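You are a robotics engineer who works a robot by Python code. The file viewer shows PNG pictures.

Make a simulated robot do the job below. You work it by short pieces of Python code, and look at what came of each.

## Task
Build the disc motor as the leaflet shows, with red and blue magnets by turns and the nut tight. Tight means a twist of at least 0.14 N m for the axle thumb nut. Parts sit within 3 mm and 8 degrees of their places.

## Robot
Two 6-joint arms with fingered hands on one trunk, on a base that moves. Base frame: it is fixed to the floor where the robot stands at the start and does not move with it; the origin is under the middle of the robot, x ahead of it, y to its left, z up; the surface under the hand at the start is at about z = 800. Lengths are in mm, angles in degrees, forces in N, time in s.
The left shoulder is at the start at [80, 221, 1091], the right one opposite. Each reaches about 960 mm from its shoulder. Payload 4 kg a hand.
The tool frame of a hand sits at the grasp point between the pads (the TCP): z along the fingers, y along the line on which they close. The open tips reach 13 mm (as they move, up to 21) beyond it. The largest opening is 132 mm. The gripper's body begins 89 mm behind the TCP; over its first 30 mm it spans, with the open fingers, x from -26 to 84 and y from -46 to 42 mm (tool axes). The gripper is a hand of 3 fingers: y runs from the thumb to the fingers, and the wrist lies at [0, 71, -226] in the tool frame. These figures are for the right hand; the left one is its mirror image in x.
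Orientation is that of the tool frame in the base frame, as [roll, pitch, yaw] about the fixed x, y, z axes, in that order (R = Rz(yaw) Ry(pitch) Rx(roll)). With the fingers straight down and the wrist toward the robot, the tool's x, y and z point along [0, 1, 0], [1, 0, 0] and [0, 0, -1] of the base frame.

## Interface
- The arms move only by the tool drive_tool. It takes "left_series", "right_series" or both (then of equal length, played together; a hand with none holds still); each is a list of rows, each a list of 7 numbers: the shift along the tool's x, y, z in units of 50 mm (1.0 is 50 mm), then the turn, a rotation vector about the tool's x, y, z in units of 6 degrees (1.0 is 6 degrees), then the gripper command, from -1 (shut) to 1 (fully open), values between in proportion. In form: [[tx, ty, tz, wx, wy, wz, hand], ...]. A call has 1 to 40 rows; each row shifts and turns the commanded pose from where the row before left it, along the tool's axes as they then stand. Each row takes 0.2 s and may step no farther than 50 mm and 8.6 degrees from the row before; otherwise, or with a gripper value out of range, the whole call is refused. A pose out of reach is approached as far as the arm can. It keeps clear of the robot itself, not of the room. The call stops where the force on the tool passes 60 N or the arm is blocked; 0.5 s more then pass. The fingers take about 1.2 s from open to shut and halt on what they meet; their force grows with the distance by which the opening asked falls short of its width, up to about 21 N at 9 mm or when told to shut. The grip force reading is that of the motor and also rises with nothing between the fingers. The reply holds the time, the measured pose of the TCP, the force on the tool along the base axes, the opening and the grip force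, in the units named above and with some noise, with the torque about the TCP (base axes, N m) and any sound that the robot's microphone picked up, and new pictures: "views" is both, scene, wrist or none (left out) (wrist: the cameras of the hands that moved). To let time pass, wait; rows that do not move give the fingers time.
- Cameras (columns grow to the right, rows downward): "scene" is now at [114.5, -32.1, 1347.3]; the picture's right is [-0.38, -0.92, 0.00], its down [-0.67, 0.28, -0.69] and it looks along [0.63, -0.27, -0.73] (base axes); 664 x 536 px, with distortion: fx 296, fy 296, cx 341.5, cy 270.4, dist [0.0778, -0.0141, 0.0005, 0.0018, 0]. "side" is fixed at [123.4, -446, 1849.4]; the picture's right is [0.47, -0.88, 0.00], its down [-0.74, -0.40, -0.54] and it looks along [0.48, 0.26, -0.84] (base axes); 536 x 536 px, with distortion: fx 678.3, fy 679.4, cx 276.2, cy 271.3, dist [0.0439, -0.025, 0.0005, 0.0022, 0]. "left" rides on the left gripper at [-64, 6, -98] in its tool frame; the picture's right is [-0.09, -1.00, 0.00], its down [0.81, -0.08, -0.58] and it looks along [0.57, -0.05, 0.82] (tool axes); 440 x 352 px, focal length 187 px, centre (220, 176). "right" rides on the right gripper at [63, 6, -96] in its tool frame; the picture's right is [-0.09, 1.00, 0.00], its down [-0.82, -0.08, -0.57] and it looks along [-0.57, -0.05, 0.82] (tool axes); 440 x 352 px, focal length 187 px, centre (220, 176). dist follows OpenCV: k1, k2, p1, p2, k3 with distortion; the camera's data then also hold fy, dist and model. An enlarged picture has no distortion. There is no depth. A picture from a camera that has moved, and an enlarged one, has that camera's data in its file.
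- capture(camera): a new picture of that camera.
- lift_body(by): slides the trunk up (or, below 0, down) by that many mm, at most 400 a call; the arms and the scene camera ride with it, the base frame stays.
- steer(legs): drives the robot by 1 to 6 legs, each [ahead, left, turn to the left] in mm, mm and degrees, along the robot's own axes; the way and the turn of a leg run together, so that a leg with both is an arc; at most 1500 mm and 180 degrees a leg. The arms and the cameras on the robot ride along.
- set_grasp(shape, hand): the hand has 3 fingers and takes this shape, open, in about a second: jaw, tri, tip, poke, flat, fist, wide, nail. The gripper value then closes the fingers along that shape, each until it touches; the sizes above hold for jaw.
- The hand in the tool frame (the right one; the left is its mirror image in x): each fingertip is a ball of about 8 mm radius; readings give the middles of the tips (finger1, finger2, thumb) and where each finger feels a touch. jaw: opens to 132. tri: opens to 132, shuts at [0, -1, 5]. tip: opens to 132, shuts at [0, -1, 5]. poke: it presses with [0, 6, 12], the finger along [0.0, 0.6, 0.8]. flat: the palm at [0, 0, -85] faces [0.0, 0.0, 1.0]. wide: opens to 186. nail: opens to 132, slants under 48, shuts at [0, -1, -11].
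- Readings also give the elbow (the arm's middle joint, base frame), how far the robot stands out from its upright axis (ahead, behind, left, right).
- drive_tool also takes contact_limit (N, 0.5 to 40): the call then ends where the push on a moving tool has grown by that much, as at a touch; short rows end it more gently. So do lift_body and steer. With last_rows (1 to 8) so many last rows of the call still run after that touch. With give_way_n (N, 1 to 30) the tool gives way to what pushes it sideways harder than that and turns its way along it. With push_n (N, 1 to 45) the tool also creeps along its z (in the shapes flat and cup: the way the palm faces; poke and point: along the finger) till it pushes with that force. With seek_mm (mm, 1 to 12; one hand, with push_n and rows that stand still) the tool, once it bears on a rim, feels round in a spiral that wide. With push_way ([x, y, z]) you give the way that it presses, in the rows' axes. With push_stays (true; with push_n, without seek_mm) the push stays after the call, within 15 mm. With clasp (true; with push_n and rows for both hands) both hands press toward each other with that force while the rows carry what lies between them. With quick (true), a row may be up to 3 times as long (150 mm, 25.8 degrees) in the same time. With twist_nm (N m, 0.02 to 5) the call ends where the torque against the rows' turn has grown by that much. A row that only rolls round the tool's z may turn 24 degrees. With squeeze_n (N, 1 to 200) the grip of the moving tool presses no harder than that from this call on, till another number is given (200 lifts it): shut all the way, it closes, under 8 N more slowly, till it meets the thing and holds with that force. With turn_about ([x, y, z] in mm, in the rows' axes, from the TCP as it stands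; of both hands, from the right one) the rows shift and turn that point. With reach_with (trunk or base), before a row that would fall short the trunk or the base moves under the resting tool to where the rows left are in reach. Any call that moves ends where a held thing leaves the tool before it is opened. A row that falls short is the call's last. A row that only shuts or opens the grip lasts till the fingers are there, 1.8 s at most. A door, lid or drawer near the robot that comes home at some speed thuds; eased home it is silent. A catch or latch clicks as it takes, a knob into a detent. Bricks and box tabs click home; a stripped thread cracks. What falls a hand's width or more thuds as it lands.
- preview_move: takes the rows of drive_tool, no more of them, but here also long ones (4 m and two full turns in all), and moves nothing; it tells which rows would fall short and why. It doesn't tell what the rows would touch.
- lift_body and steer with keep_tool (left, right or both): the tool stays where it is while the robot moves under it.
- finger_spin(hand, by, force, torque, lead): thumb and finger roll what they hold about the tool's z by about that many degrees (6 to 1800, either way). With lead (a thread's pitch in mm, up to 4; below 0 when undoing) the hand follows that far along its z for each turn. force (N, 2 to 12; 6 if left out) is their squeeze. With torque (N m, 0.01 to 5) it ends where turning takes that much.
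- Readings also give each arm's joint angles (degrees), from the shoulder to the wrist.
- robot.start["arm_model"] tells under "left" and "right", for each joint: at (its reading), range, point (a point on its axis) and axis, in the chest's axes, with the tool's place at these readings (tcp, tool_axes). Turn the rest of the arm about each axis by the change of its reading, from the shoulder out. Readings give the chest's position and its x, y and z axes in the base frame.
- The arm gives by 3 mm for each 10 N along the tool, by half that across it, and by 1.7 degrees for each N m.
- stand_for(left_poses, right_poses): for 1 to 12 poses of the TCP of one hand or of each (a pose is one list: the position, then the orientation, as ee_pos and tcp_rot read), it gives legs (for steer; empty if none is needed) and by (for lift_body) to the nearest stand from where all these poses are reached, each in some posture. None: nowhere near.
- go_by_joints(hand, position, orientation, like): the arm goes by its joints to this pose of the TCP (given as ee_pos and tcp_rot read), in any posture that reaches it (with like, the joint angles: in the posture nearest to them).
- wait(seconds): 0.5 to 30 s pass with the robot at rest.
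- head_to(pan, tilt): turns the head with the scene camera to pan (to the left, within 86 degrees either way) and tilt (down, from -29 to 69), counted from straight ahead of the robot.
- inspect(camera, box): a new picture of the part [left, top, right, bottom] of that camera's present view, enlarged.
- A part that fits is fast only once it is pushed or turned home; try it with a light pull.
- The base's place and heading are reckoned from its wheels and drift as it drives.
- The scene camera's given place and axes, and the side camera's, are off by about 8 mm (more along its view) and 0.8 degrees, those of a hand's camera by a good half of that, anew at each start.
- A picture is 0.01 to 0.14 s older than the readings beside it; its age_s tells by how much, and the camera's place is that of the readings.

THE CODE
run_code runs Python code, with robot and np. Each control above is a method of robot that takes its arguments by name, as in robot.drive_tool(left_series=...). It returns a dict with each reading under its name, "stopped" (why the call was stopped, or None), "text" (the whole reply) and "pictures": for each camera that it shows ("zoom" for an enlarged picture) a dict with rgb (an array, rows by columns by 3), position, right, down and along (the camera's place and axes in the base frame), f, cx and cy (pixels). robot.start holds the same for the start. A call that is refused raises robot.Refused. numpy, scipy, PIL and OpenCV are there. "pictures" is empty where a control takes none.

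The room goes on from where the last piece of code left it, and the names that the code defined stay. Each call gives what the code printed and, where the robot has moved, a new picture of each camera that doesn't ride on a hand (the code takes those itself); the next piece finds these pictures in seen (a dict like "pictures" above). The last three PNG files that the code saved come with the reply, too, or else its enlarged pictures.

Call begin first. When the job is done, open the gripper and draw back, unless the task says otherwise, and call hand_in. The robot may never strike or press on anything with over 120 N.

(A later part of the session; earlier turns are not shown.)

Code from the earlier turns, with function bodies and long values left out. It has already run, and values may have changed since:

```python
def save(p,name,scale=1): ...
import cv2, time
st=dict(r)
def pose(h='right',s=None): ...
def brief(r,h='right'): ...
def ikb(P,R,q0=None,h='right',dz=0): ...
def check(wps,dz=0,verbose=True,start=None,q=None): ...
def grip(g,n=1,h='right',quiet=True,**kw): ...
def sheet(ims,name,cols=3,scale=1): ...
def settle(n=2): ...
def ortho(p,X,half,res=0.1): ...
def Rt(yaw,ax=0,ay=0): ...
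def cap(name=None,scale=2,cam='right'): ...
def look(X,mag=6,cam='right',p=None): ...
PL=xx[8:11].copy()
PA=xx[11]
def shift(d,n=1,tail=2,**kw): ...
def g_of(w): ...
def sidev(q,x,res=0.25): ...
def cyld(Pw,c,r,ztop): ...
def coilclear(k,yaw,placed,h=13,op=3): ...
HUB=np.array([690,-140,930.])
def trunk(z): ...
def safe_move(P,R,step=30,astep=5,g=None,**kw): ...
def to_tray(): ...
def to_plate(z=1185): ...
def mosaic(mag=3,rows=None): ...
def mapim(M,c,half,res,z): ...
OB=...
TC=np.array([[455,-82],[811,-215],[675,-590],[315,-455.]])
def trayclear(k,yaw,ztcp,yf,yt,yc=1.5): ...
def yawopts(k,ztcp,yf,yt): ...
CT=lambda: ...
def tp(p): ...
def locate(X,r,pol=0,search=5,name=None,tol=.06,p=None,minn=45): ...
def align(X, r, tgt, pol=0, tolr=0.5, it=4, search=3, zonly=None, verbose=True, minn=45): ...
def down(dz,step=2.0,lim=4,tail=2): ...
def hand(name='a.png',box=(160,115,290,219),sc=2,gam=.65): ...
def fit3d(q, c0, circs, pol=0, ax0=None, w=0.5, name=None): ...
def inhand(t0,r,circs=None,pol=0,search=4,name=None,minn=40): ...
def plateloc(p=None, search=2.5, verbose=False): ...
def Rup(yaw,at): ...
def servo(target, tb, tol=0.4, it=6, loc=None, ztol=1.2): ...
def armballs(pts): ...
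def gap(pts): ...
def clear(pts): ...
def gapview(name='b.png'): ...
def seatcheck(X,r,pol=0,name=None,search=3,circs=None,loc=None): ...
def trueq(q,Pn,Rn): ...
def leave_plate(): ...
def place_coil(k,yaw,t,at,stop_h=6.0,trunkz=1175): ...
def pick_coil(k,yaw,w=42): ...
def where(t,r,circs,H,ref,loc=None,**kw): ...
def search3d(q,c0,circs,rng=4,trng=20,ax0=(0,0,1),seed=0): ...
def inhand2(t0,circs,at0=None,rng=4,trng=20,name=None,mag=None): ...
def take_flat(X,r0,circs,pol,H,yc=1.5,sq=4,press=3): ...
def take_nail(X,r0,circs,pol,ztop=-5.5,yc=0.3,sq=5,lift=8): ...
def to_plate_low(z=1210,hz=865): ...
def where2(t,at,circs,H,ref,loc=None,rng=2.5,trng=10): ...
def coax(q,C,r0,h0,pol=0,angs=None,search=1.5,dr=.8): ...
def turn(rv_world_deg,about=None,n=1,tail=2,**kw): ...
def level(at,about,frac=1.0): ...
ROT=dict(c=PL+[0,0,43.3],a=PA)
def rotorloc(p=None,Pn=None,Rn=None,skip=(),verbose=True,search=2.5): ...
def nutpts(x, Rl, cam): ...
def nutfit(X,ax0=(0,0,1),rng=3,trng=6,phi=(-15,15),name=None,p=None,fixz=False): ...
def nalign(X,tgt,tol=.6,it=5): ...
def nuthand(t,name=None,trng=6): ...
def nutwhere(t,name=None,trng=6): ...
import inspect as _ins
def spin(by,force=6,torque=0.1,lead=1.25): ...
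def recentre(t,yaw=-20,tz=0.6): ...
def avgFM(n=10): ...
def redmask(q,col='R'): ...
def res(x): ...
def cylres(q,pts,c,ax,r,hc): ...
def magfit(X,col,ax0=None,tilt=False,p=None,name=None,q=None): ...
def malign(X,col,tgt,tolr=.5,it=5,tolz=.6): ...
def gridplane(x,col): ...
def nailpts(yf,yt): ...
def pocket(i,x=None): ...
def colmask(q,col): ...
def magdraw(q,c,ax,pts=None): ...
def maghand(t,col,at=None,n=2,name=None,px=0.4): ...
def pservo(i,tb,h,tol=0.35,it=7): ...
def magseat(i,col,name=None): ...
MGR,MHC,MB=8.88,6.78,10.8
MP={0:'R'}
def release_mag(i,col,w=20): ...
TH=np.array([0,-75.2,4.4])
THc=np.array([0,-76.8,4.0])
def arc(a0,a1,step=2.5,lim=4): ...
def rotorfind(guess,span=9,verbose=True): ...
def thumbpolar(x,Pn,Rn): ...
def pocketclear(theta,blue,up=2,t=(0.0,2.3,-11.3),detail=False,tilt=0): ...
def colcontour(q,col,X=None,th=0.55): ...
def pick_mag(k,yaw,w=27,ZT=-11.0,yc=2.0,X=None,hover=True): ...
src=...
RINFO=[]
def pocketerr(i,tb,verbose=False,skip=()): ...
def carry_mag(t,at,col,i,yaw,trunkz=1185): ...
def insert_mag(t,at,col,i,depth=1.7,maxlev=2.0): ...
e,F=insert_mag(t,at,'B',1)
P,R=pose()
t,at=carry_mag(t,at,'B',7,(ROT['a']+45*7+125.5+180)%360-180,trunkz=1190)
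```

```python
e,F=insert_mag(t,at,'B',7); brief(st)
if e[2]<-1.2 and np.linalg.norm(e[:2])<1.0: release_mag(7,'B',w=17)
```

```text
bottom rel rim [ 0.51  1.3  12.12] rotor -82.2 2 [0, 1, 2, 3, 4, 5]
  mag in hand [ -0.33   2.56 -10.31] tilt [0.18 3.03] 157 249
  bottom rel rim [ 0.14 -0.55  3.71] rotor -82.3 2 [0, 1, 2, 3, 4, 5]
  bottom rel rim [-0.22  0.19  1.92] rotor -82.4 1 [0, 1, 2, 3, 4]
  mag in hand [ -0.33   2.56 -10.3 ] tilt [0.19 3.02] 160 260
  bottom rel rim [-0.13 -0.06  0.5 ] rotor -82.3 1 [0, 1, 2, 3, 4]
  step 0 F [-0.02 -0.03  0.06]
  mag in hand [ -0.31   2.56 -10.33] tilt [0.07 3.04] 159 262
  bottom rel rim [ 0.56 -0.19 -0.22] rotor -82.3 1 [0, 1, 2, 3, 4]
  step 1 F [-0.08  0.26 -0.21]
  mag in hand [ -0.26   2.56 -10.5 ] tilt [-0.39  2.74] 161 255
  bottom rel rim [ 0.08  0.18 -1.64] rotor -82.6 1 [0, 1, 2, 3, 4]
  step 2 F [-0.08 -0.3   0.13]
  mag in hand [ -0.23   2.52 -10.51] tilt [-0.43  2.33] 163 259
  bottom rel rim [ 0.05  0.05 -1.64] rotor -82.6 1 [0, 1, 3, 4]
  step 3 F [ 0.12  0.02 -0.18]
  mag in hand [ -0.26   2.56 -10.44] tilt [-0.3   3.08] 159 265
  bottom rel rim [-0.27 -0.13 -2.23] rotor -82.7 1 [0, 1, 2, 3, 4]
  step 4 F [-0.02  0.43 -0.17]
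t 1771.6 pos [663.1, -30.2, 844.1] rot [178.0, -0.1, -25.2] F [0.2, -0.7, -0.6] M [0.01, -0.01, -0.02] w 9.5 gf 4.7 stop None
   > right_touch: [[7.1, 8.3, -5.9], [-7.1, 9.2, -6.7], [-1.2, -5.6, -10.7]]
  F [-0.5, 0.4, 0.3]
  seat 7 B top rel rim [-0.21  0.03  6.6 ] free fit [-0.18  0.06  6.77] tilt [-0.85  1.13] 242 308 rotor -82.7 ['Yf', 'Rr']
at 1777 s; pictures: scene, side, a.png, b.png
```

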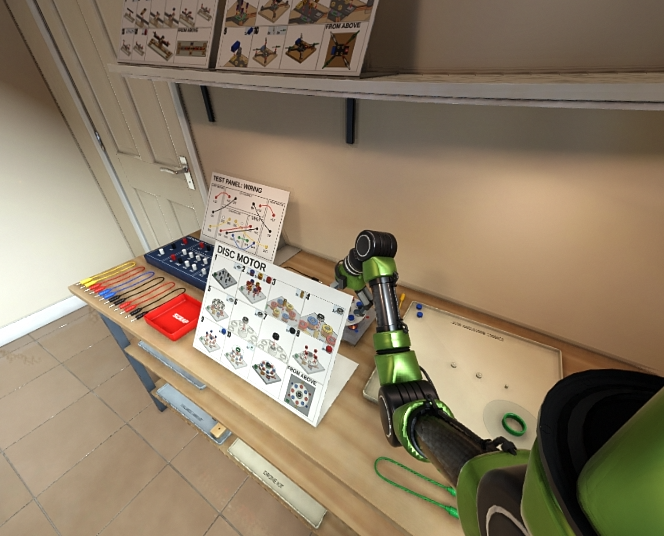

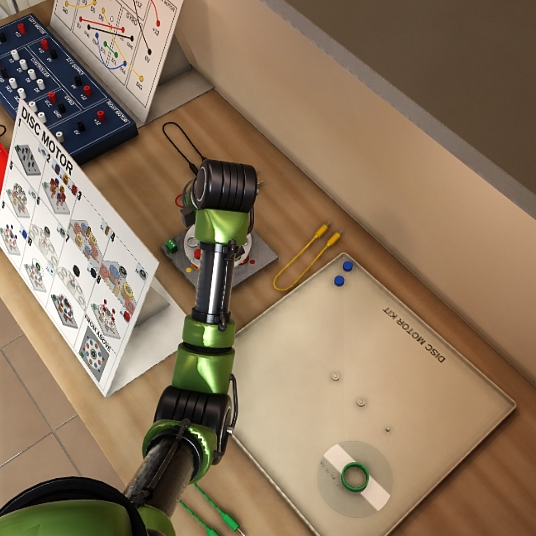

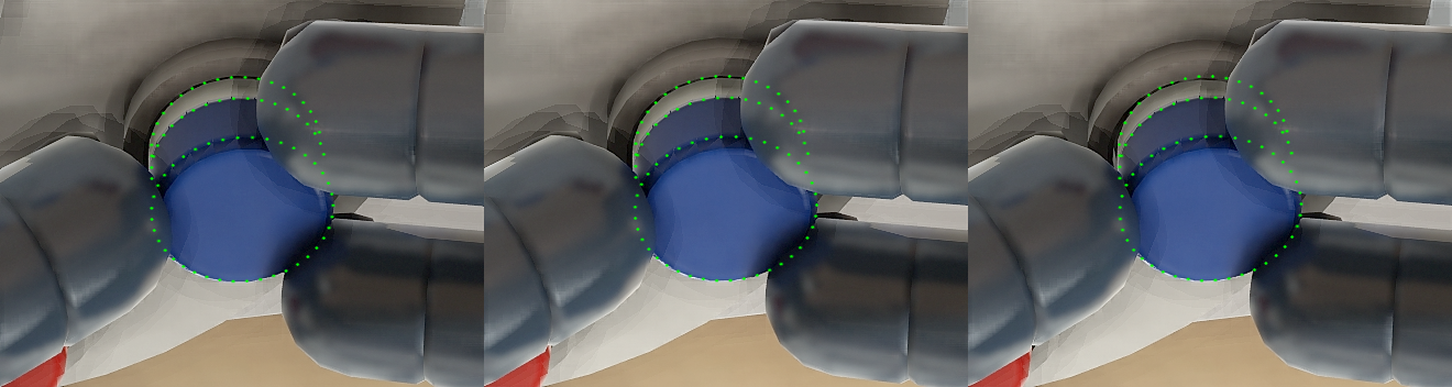

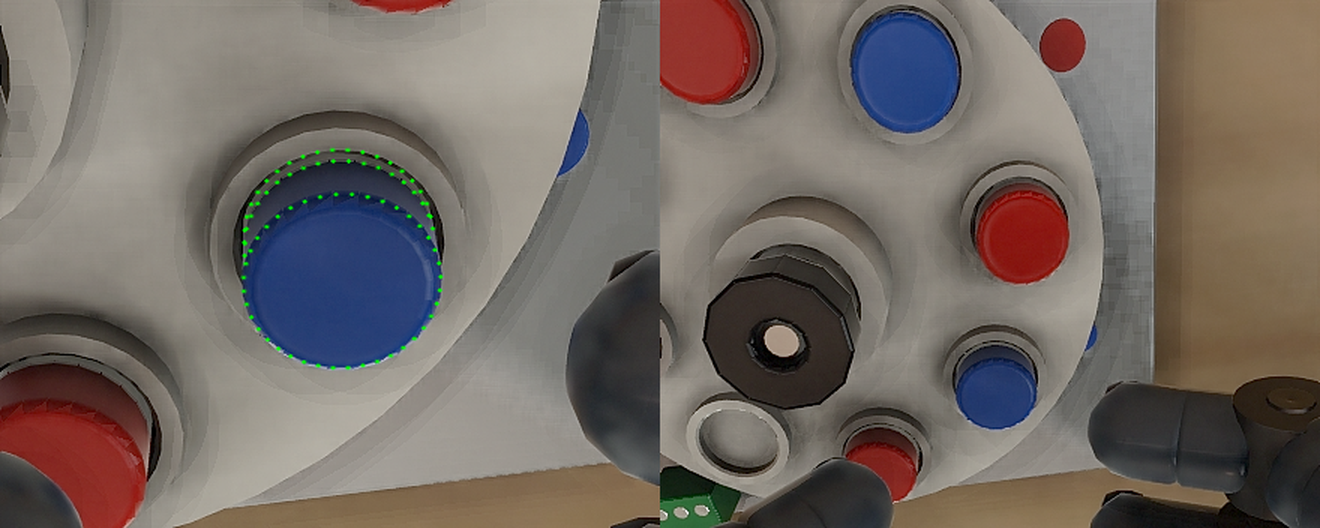

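```python
ROT['a']=PA-82.7
P,R=pose(); safe_move([P[0],P[1]-10,900],Rt(-20),step=10,astep=3); safe_move([700,-70,905],Rt(-15),step=15); trunk(1210)
r=grip(1,3); r=settle(3)
R=Rt(-15); T=pocket(3)
wps=[(ROT['c']+[45*np.cos(a),45*np.sin(a),-5]-R@THc,R) for a in np.radians(np.arange(30,-170,-20))]; check(wps)
safe_move(T+[0,0,55]-R@THc,R,step=15); safe_move(T+[0,0,24]-R@THc,R,step=8); settle(3)
e=pservo(3,THc,13,tol=.7,it=4)
for k in range(7):
    r=shift([-e[0]*.4,-e[1]*.4,-min(1.5,e[2]-6.2)],n=1,tail=3); F=r.get('right_mean force'); e=pocketerr(3,THc); print(F)
    if F[2]>1.0 or e[2]<6.8: break
p=cap(); P,R=tp(p); q=look(P+R@TH,3,p=p); save((255*(q['rgb']/255.)**.6).astype(np.uint8),'b.png',2)
```

```text
{'err': 0.0, 'leaf': 137.0, 'hand': 129.9, 'shelf': 263.8, 'elbz': 903.0, 'marg': 10.0, 'wall': 116.7} [  30.   30.    0.   98.   37. -105.  132.]
  bottom rel rim [ 1.39  0.12 24.22] rotor -82.6 2 [0, 1, 2, 3, 5, 7]
  bottom rel rim [ 0.34  0.18 12.25] rotor -82.6 2 [0, 1, 2, 3, 5, 7]
  bottom rel rim [ 0.21 -0.24 11.64] rotor -82.7 1 [0, 1, 2, 3, 5, 7]
[0.32, -0.03, -0.15]
  bottom rel rim [ 0.31 -0.14 10.54] rotor -82.7 1 [0, 1, 2, 3, 7]
[0.17, 0.38, 0.09]
  bottom rel rim [-0.19  0.27  8.84] rotor -82.6 2 [0, 1, 2, 3, 5, 7]
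[0.26, 0.31, -0.33]
  bottom rel rim [-0.38 -0.16  7.13] rotor -82.6 3 [0, 1, 2, 3, 5, 7]
[-0.09, 0.04, 0.11]
  bottom rel rim [-0.25  0.38  5.76] rotor -82.6 3 [0, 1, 2, 3, 5, 7]
[-0.45, -0.24, -0.17]
at 1791 s; pictures: scene, side, b.png
```

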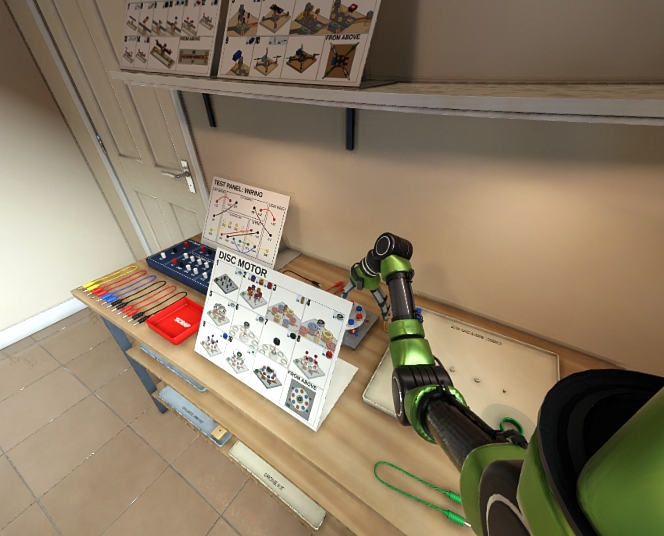

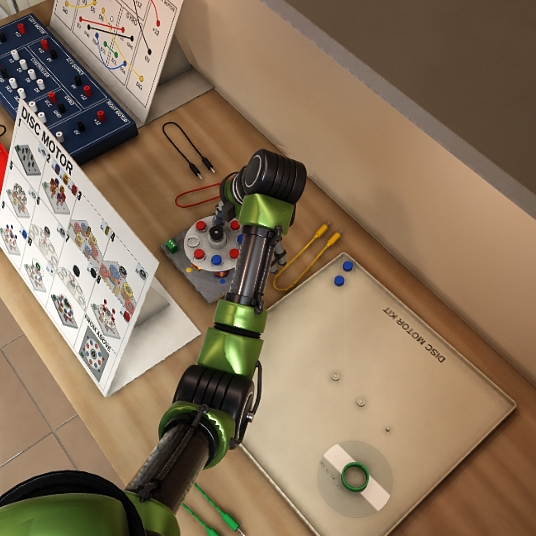

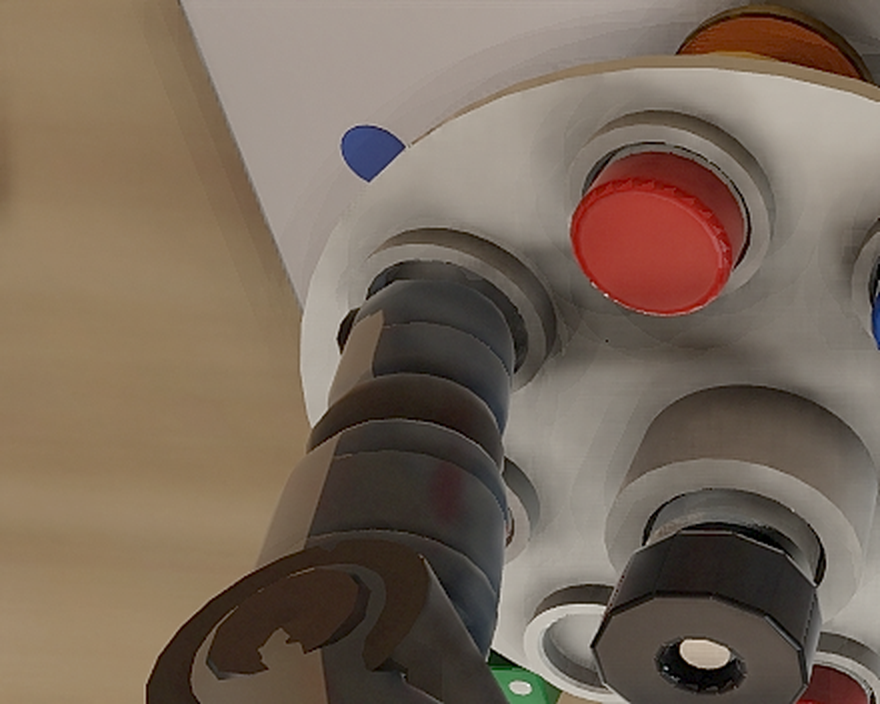

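```python
def crank_to(i,a_end,seg=38):
    x,Pn,Rn=rotorfind(ROT['a'],verbose=False); rr,a,h=thumbpolar(x,Pn,Rn)
    a=ROT['a']+45*i+((a-(ROT['a']+45*i)+180)%360-180)
    while a>a_end+0.5:
        a1=max(a-seg,a_end); r=arc(a,a1); assert not r['stopped']
        try:
            x,Pn,Rn=rotorfind(a1-45*i+3,span=6,verbose=False)
        except AssertionError:
            Pn,Rn=pose(); x=np.r_[ROT['c'],a1-45*i+3]; RINFO[:]=[]
        rr,am,h=thumbpolar(x,Pn,Rn); am=a1+((am-a1+180)%360-180); print('   thumb',round(rr,1),round(am,1),round(h,1),'pocket',round(x[3]+45*i,1),'delta',round(x[3]-PA,1),[k for k,_ in RINFO])
        if a1==a_end: return am
        u=np.array([np.cos(np.radians(am)),np.sin(np.radians(am)),0]); d=u*(45-rr)*(abs(45-rr)>.7)+np.array([0,0,(5.9-h)*(abs(5.9-h)>.5)])
        if np.linalg.norm(d)>0: shift(np.clip(d,-2,2)*.8)
        a=am
am=crank_to(3,PA-270+135+2)
p=cap(); save((255*(p['rgb']/255.)**.7).astype(np.uint8),'a.png',2)
```

```text
arc 29.5 -8.5 F [-0.25, 0.15, 0.14] None None
   thumb 44.7 -8.7 5.6 pocket -4.7 delta -116.2 [0, 1, 2, 3]
  arc -8.7 -46.7 F [0.04, -0.14, 0.58] None [None, None, [-1.3, -70.7, 11.7]]
   thumb 44.1 -46.7 6.2 pocket -41.5 delta -153.0 [1, 2, 3, 4]
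  arc -46.7 -84.7 F [0.13, 0.13, 0.5] None [None, None, [-1.9, -73.0, 11.9]]
   thumb 44.2 -82.9 5.3 pocket -74.6 delta -186.1 [3, 4]
  arc -82.9 -120.9 F [-0.03, -0.32, 0.34] None [None, None, [0.1, -75.3, 13.1]]
   thumb 46.0 -121.7 7.1 pocket -117.9 delta -229.4 []
  arc -121.7 -156.5 F [-0.33, -0.28, 0.36] None [None, None, [1.8, -75.5, 11.0]]
   thumb 46.7 -155.4 6.4 pocket -153.5 delta -265.0 []
at 1814 s; pictures: scene, side, a.png
```

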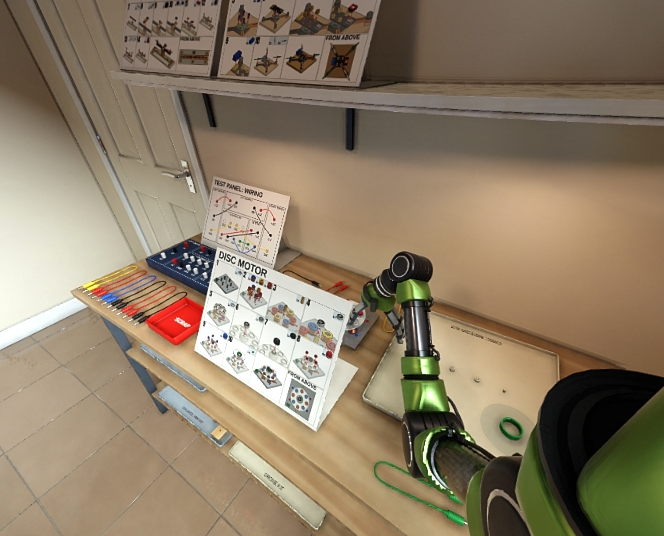

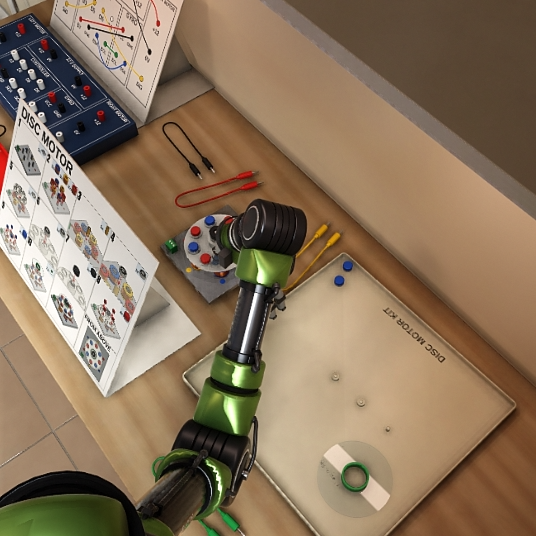

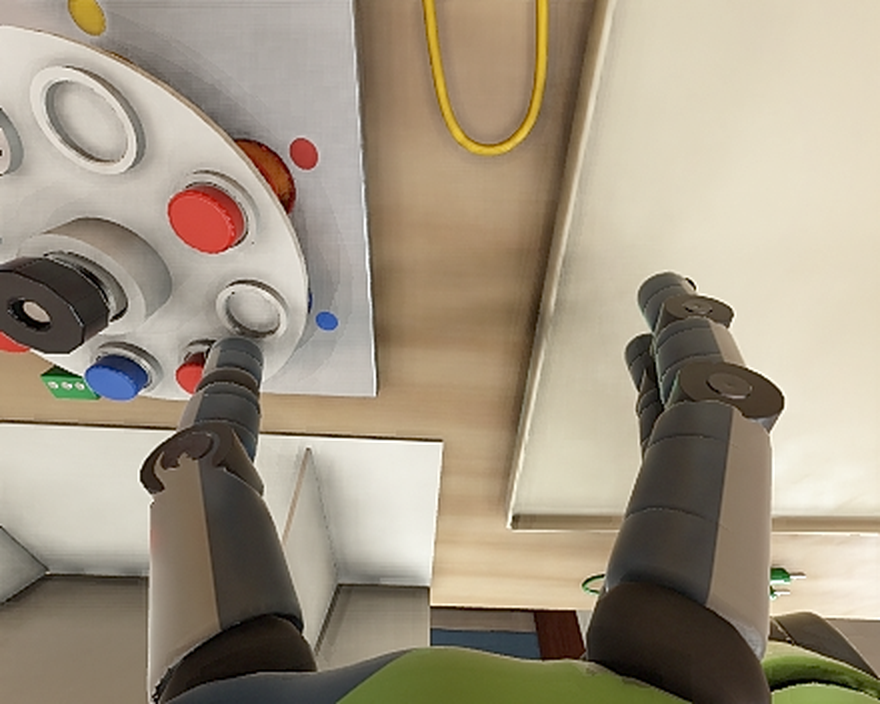

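```python
p=cap(); P,R=tp(p); q=look(P+R@TH,3.5,p=p); save((255*(q['rgb']/255.)**.6).astype(np.uint8),'b.png',2)
r=shift([0,0,45],n=12); print(r['right_ft_force'])
safe_move([700,-15,905],Rt(-15),step=15); settle(3)
x,Pn,Rn=rotorfind(PA-232,span=15); p=cap(); save((255*(p['rgb']/255.)**.7).astype(np.uint8),'a.png',2)
for i in MP: L=magseat(i,MP[i])
```

```text
[0.1, -0.2, 0.6]
  rotor hub top rel plate [ 0.28 -0.01 43.74] angle-PA -242.83 tilt [-0.21 -0.25] [0, 1, 3, 4, 5, 6, 7] rms 0.038
  seat 0 R top rel rim [-0.21  0.54  6.24] free fit [-0.17  0.58  6.24] tilt [0.64 0.61] 230 262 rotor -242.8 ['Yf', 'Bl', 'Rr']
  seat 4 R top rel rim [ 0.12 -0.05  6.96] free fit [0.41 0.05 7.3 ] tilt [2.36 1.08] 261 322 rotor -242.8 ['Yf', 'Bl', 'Rr']
  seat 2 R top rel rim [-0.67  0.49  6.01] free fit [-0.77  0.53  5.79] tilt [0.8  0.06] 210 236 rotor -242.8 ['Yf', 'Bl', 'Rr']
  seat 6 R top rel rim [ 0.08 -0.35  8.02] free fit [ 0.5  -1.03  9.91] tilt [ 2.69 -3.88] 265 358 rotor -242.8 ['Yf', 'Bl', 'Rr']
  seat 1 B top rel rim [-0.13  0.31  6.7 ] free fit [-0.24  0.39  6.42] tilt [ 0.88 -0.3 ] 202 222 rotor -242.8 ['Yf', 'Bl', 'Rr']
  seat 7 B top rel rim [-0.07  0.25  6.76] free fit [-0.11  0.32  6.86] tilt [-0.85  1.89] 220 295 rotor -242.8 ['Yf', 'Bl', 'Rr']
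at 1819 s; pictures: scene, side, b.png, a.png
```

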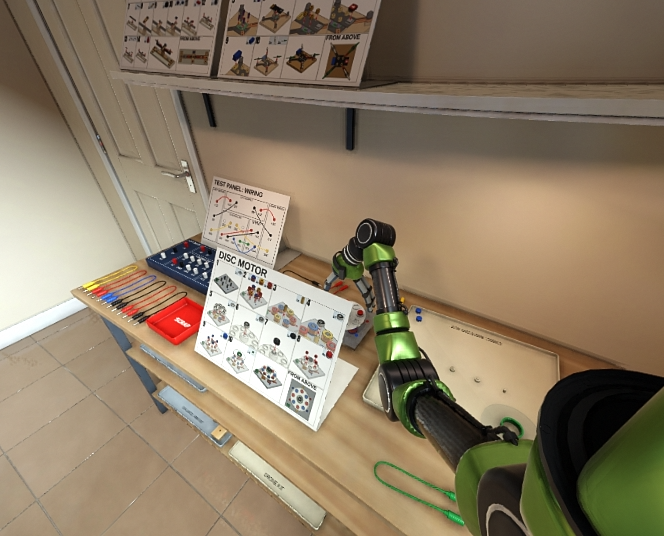

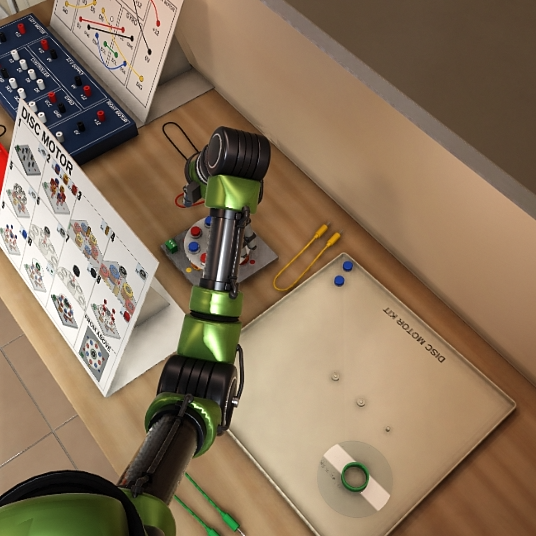

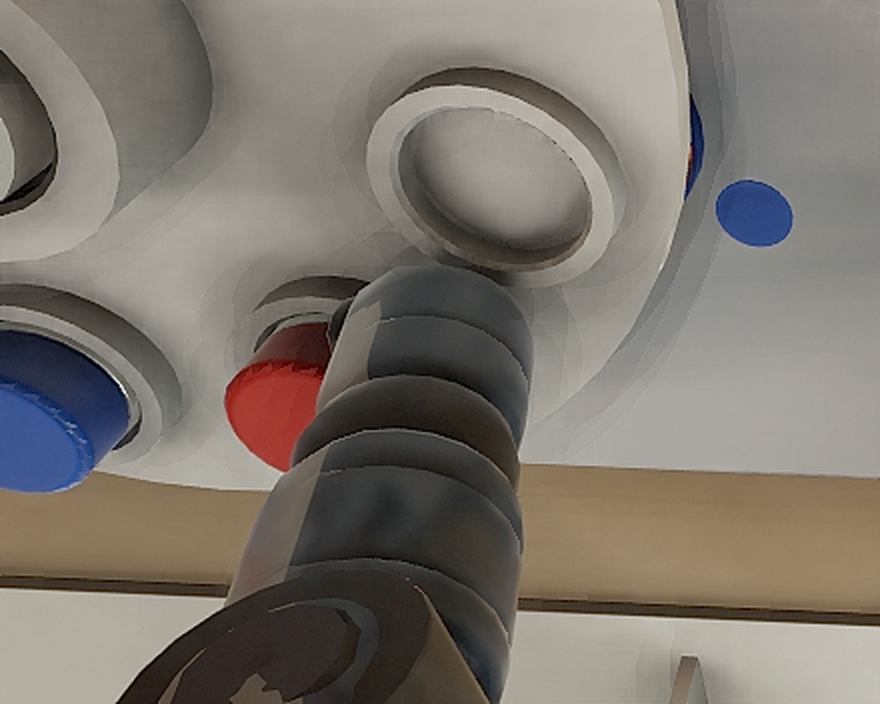

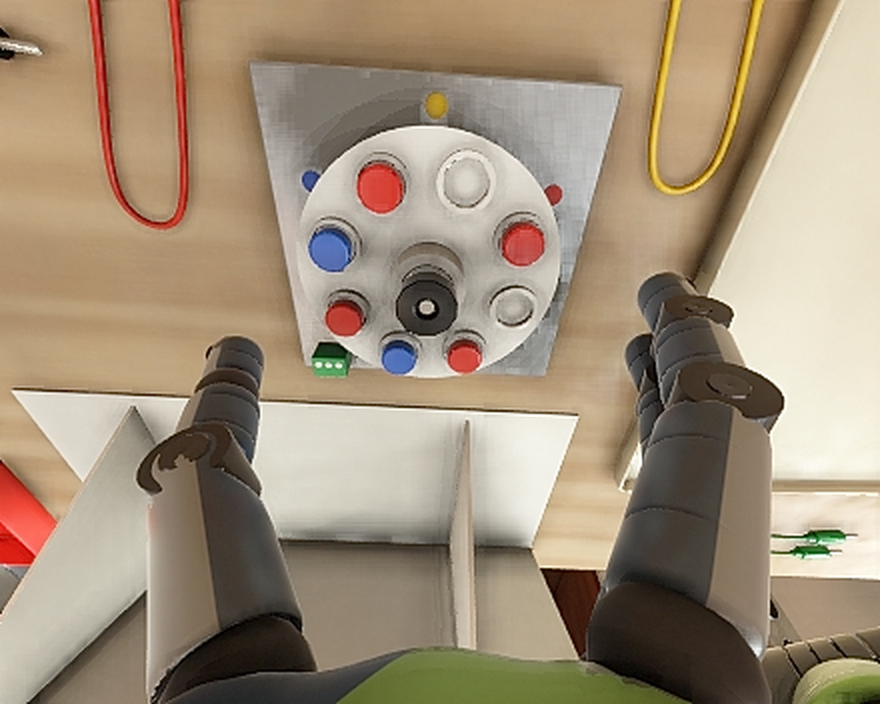

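```python
ROT['c']=PL+[0.2,0,43.7]
R=Rt(-15); T=pocket(5)
safe_move(T+[0,0,55]-R@THc,R,step=15); safe_move(T+[0,0,24]-R@THc,R,step=8); settle(3)
e=pservo(5,THc,13,tol=.7,it=4)
for k in range(7):
    r=shift([-e[0]*.4,-e[1]*.4,-min(1.5,e[2]-5.8)],n=1,tail=3); F=r.get('right_mean force'); e=pocketerr(5,THc); print(F)
    if F[2]>1.0 or e[2]<6.3: break
x,Pn,Rn=rotorfind(ROT['a'],verbose=False); rr,am,h=thumbpolar(x,Pn,Rn); lag=0
for k in range(7):
    need=(PA-270)-x[3]
    if need>-0.7: break
    st_=max(need*(0.8 if need<-3 else 1),-12); r=arc(am,am+st_,step=1.5); assert not r['stopped']
    x,Pn,Rn=rotorfind(x[3]+st_*0.7,span=6,verbose=False); rr,am,h=thumbpolar(x,Pn,Rn)
    lag=(x[3]+225-am+180)%360-180; print('   thumb',round(rr,1),round(am,1),round(h,1),'lag',round(lag,1),'delta',round(x[3]-PA,1),[k for k,_ in RINFO])
    assert lag<10.5
    if h>6.2 or abs(rr-45)>1.2: shift(np.array([np.cos(np.radians(am)),np.sin(np.radians(am)),0])*(45-rr)*.7+[0,0,min(0,5.6-h)*.8])
arc(am,am+2.5); r=shift([0,0,45],n=12)
safe_move([700,-15,905],Rt(-15),step=15); settle(3)
x,Pn,Rn=rotorfind(PA-270); p=cap(); save((255*(p['rgb']/255.)**.7).astype(np.uint8),'a.png',2)
for i in MP: L=magseat(i,MP[i])
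```

```text
bottom rel rim [ 0.7  -0.09 24.32] rotor -242.8 3 [2, 3, 4, 5, 6, 7]
  bottom rel rim [-1.03  1.08 14.13] rotor -242.8 3 [2, 3, 4, 5, 6, 7]
  bottom rel rim [ 0.41 -0.35 12.84] rotor -242.8 3 [2, 3, 4, 5, 6, 7]
  bottom rel rim [ 0.26  0.35 11.  ] rotor -242.9 3 [2, 3, 4, 5, 6, 7]
[0.13, 0.03, -0.04]
  bottom rel rim [ 0.09 -0.15  9.27] rotor -242.9 3 [2, 3, 4, 5, 6, 7]
[0.11, 0.12, -0.3]
  bottom rel rim [ 0.9  -0.48  7.58] rotor -242.8 3 [2, 3, 4, 6, 7]
[-0.02, 0.0, -0.32]
  bottom rel rim [0.53 0.13 5.83] rotor -242.8 3 [2, 3, 4, 6, 7]
[0.56, -0.23, 0.14]
  arc -40.8 -52.8 F [-0.07, 0.06, 0.0] None None
   thumb 45.1 -53.9 5.8 lag 4.2 delta -251.2 [0, 2, 3, 4, 5, 6, 7]
  arc -53.9 -65.9 F [0.2, -0.02, 0.58] None [None, None, [-2.0, -71.3, 11.0]]
   thumb 44.6 -66.1 5.8 lag 5.4 delta -262.2 [0, 3, 4, 5, 6, 7]
  arc -66.1 -72.4 F [0.11, 0.25, 0.37] None [None, None, [-2.6, -70.7, 10.9]]
   thumb 44.6 -71.7 5.7 lag 5.7 delta -267.5 [0, 4, 5, 6, 7]
  arc -71.7 -74.2 F [0.09, 0.36, 0.62] None [None, None, [-2.7, -70.8, 11.0]]
   thumb 45.1 -74.8 5.7 lag 5.7 delta -270.6 [0, 5, 6, 7]
  arc -74.8 -72.3 F [0.05, -0.12, 0.24] None None
  rotor hub top rel plate [ 0.11 -0.12 43.68] angle-PA -270.76 tilt [-0.04  0.08] [0, 1, 3, 4, 5, 6, 7] rms 0.038
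  seat 0 R top rel rim [0.02 0.4  6.67] free fit [-0.02  0.39  6.73] tilt [-1.01  0.12] 249 306 rotor -270.8 ['Yf', 'Bl', 'Rr']
  seat 4 R top rel rim [-0.15 -0.17  6.4 ] free fit [-0.12 -0.12  6.38] tilt [0.63 1.01] 245 292 rotor -270.8 ['Yf', 'Bl', 'Rr']
  seat 2 R top rel rim [-0.47  0.57  6.36] free fit [-0.57  0.64  6.13] tilt [ 0.8 -0. ] 207 234 rotor -270.8 ['Yf', 'Bl', 'Rr']
  seat 6 R top rel rim [-0.58  0.18  5.08] free fit [ 0.17 -0.21  7.97] tilt [ 5.45 -3.49] 273 316 rotor -270.8 ['Yf', 'Bl', 'Rr']
  seat 1 B top rel rim [-0.1   0.41  6.88] free fit [-0.13  0.48  6.71] tilt [0.84 0.06] 213 239 rotor -270.8 ['Yf', 'Bl', 'Rr']
  seat 7 B top rel rim [0.05 0.08 7.46] free fit [ 0.23 -0.24  8.  ] tilt [ 1.97 -2.12] 238 330 rotor -270.8 ['Yf', 'Bl', 'Rr']
at 1843 s; pictures: scene, side, a.png
```

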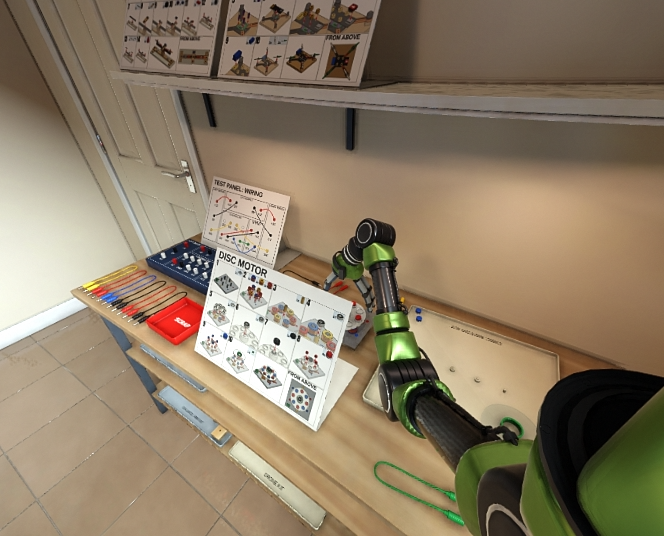

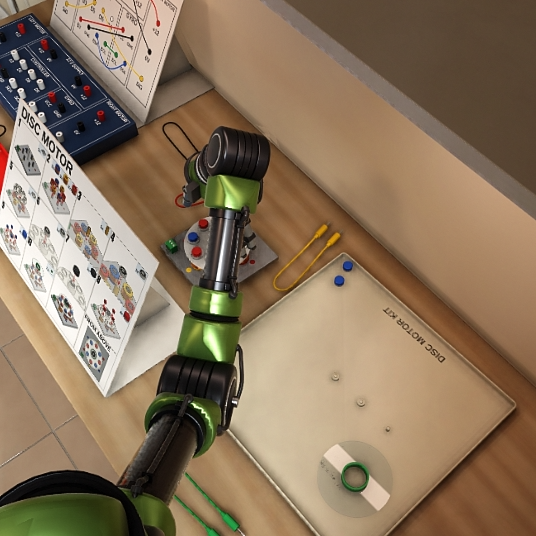

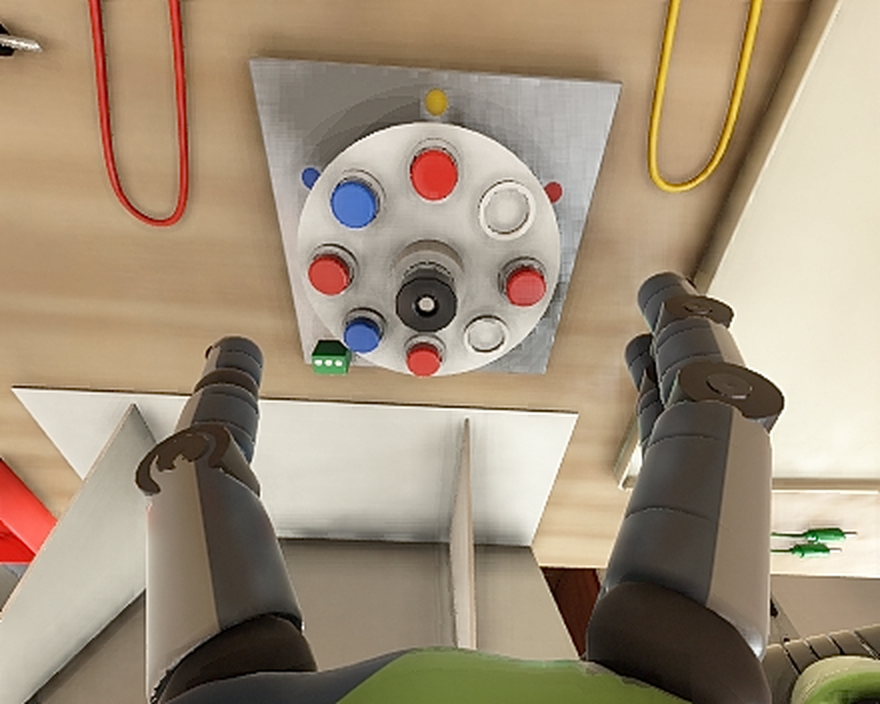

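```python
ROT['c']=PL+[0.12,-0.1,43.7]
safe_move(HUB,Rt(-30)); grip(g_of(27),2); trunk(1390)
safe_move([745,-237,880],Rt(-62),step=20); safe_move([745,-237,845],Rt(-62),step=12); settle(3)
p=cap(); 
for k in ('magB1','magB2'):
    L=magfit([*OB[k][:2],816],'B',p=p); print(k,L['c'],L['n'],L['N']); OB[k][:2]=[float(v) for v in L['c'][:2]]
save((255*(p['rgb']/255.)**.8).astype(np.uint8),'a.png',2)
q=look([775,-232,810],2.2,p=p); o1=ortho(q,np.array([775,-232,805.4]),50,0.14); o2=ortho(q,np.array([775,-232,817]),50,0.14)
for o in (o1,o2):
    for a,b in zip(TC,np.roll(TC,-1,0)):
        f=lambda v:(int((v[0]-725)/.14),int((-182-v[1])/.14)); cv2.line(o,f(a),f(b),(0,255,0),1)
sheet([o1,o2],'b.png',2,1)
```

```text
magB1 [ 784.92 -236.84  815.08] 236 298
magB2 [ 748.66 -236.67  815.32] 238 280
at 1854 s; pictures: scene, side, a.png, b.png
```

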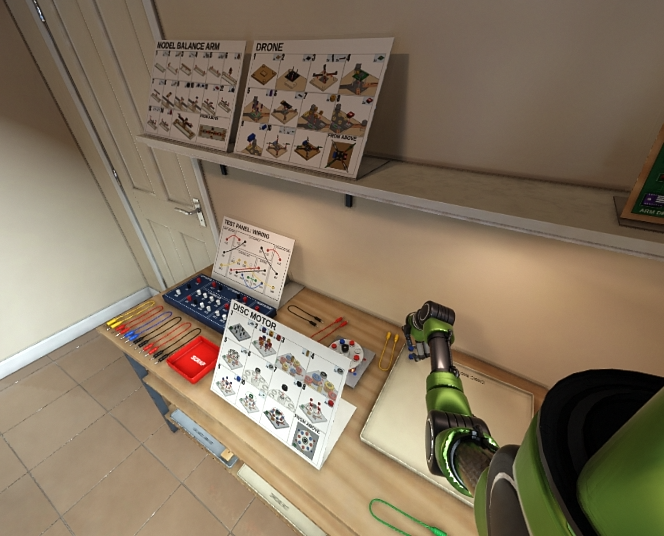

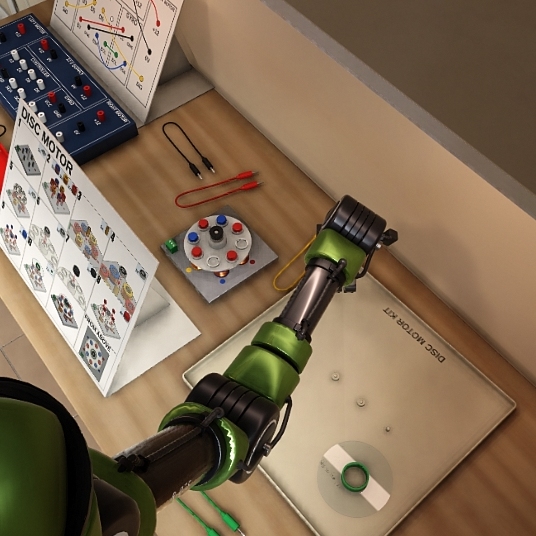

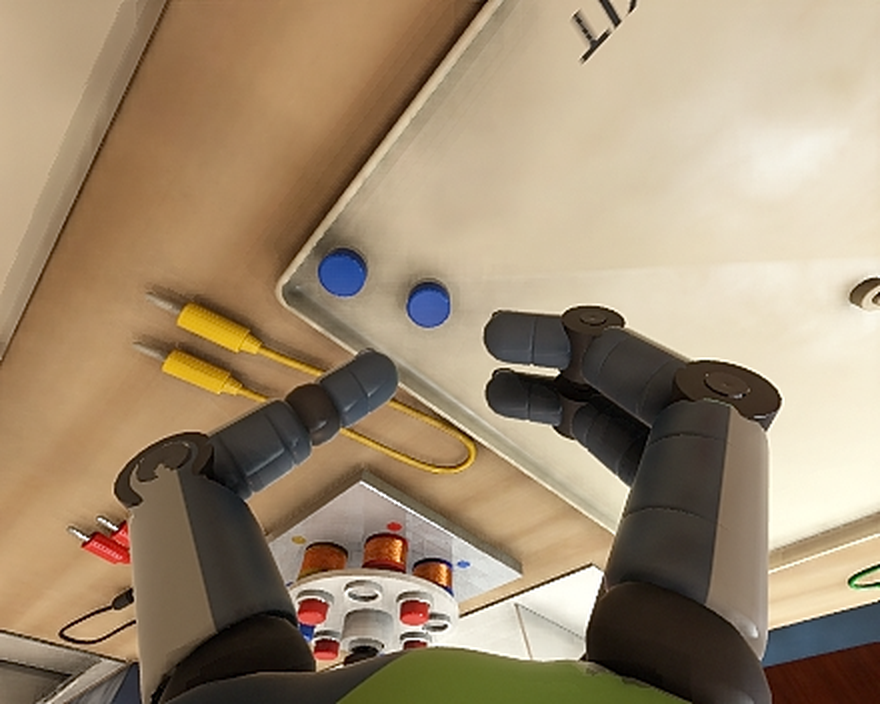

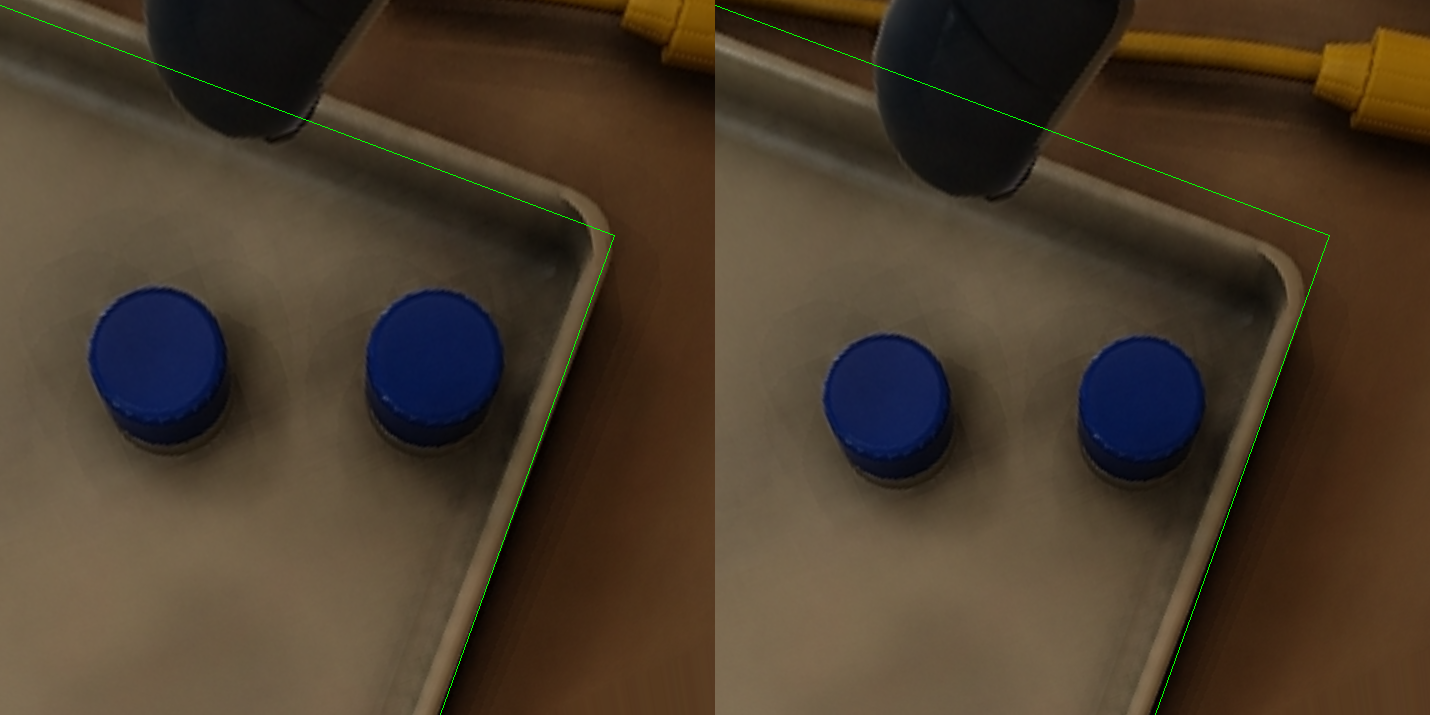

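```python
TC[1]=[810.5,-217.8]; TC[0]=TC[1]+(TC[0]-TC[1])/np.linalg.norm(TC[0]-TC[1])*0+np.array([-0.9416,0.337])*380
print([(yaw,round(float(trayclear('magB2',yaw,805,20.5,20.5,2.0)),1)) for yaw in range(-75,-35,5)])
t,at=pick_mag('magB2',-57,w=24,hover=False)
t,at=carry_mag(t,at,'B',3,(ROT['a']+45*3+125.5+180)%360-180,trunkz=1195)
```

```text
[(-75, -4.0), (-70, -2.4), (-65, -0.6), (-60, 1.5), (-55, 2.9), (-50, 1.8), (-45, 0.9), (-40, 0.2)]
  tool [-0.23 -0.41 19.19] n 248 284 d [1.9 1.5 0. ] z 815.7
  tool [ 0.32  2.11 18.86] n 256 294 d [ 0.08 -0.32  0.  ] z 816.2
  down 26.358862624477702 went 26.7 F [0.2, -0.2, -0.5] stop None
  tool [-0.34  1.12 -7.25] n 262 328 d [ 0.58  0.77 -3.74] z 815.8
  tool [  0.35   2.57 -11.11] n 265 327 d [-0.29 -0.61  0.11] z 816.3
  tool [ -0.08   2.05 -10.94] n 261 322 d [-0.08  0.04 -0.06] z 815.3
  tips [[11.3, 12.0, -9.8], [-11.6, 12.7, -10.5], [0.3, -14.0, -12.1]] 5.2 [[7.2, 7.3, -7.2], [-7.1, 8.2, -6.4], [-0.2, -7.5, -11.1]]
  mag in hand [ -0.09   2.01 -11.51] tilt [0.94 1.37] 165 263
  F [0.1, -0.4, 0.6] None
  mag in hand [  0.08   2.46 -11.38] tilt [0.44 1.97] 170 260
{'err': 0.0, 'leaf': 74.0, 'hand': 100.6, 'shelf': 259.4, 'elbz': 900.8, 'marg': 12.9, 'wall': 161.2} [ 20.  32.   0.  93.  23. -92. 151.]
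gap 39.82919515377414 pocket clear {'hub': 2.8, 'nut': 3.6, 'm45': 4.4, 'm-45': 2.5, 'm90': 37.4, 'm-90': 15.1}
  mag in hand [  0.08   2.24 -11.47] tilt [-0.7   3.47] 158 219
  bottom rel rim [ 1.16  0.17 38.64] rotor -270.9 2 [0, 1, 2, 3, 5, 6]
  mag in hand [  0.02   2.23 -11.35] tilt [-0.66  3.39] 151 237
  rotor hub top rel plate [ 0.23 -0.04 43.83] angle-PA -270.83 tilt [-0.06  0.18] [0, 3, 5, 6] rms 0.035
  bottom rel rim [-1.36 -0.08 12.38] rotor -270.8 1 [0, 3, 5, 6]
t 1880.6 pos [659.0, -24.0, 857.5] rot [180.0, 0.1, -33.9] F [0.4, -0.2, 0.7] M [0.0, -0.02, -0.02] w 8.1 gf 5.1 stop None
   > right_touch: [[7.0, 7.4, -8.8], [-6.8, 8.7, -8.7], [-0.6, -6.5, -10.8]]
at 1881 s; pictures: scene, side, a.png, b.png
```

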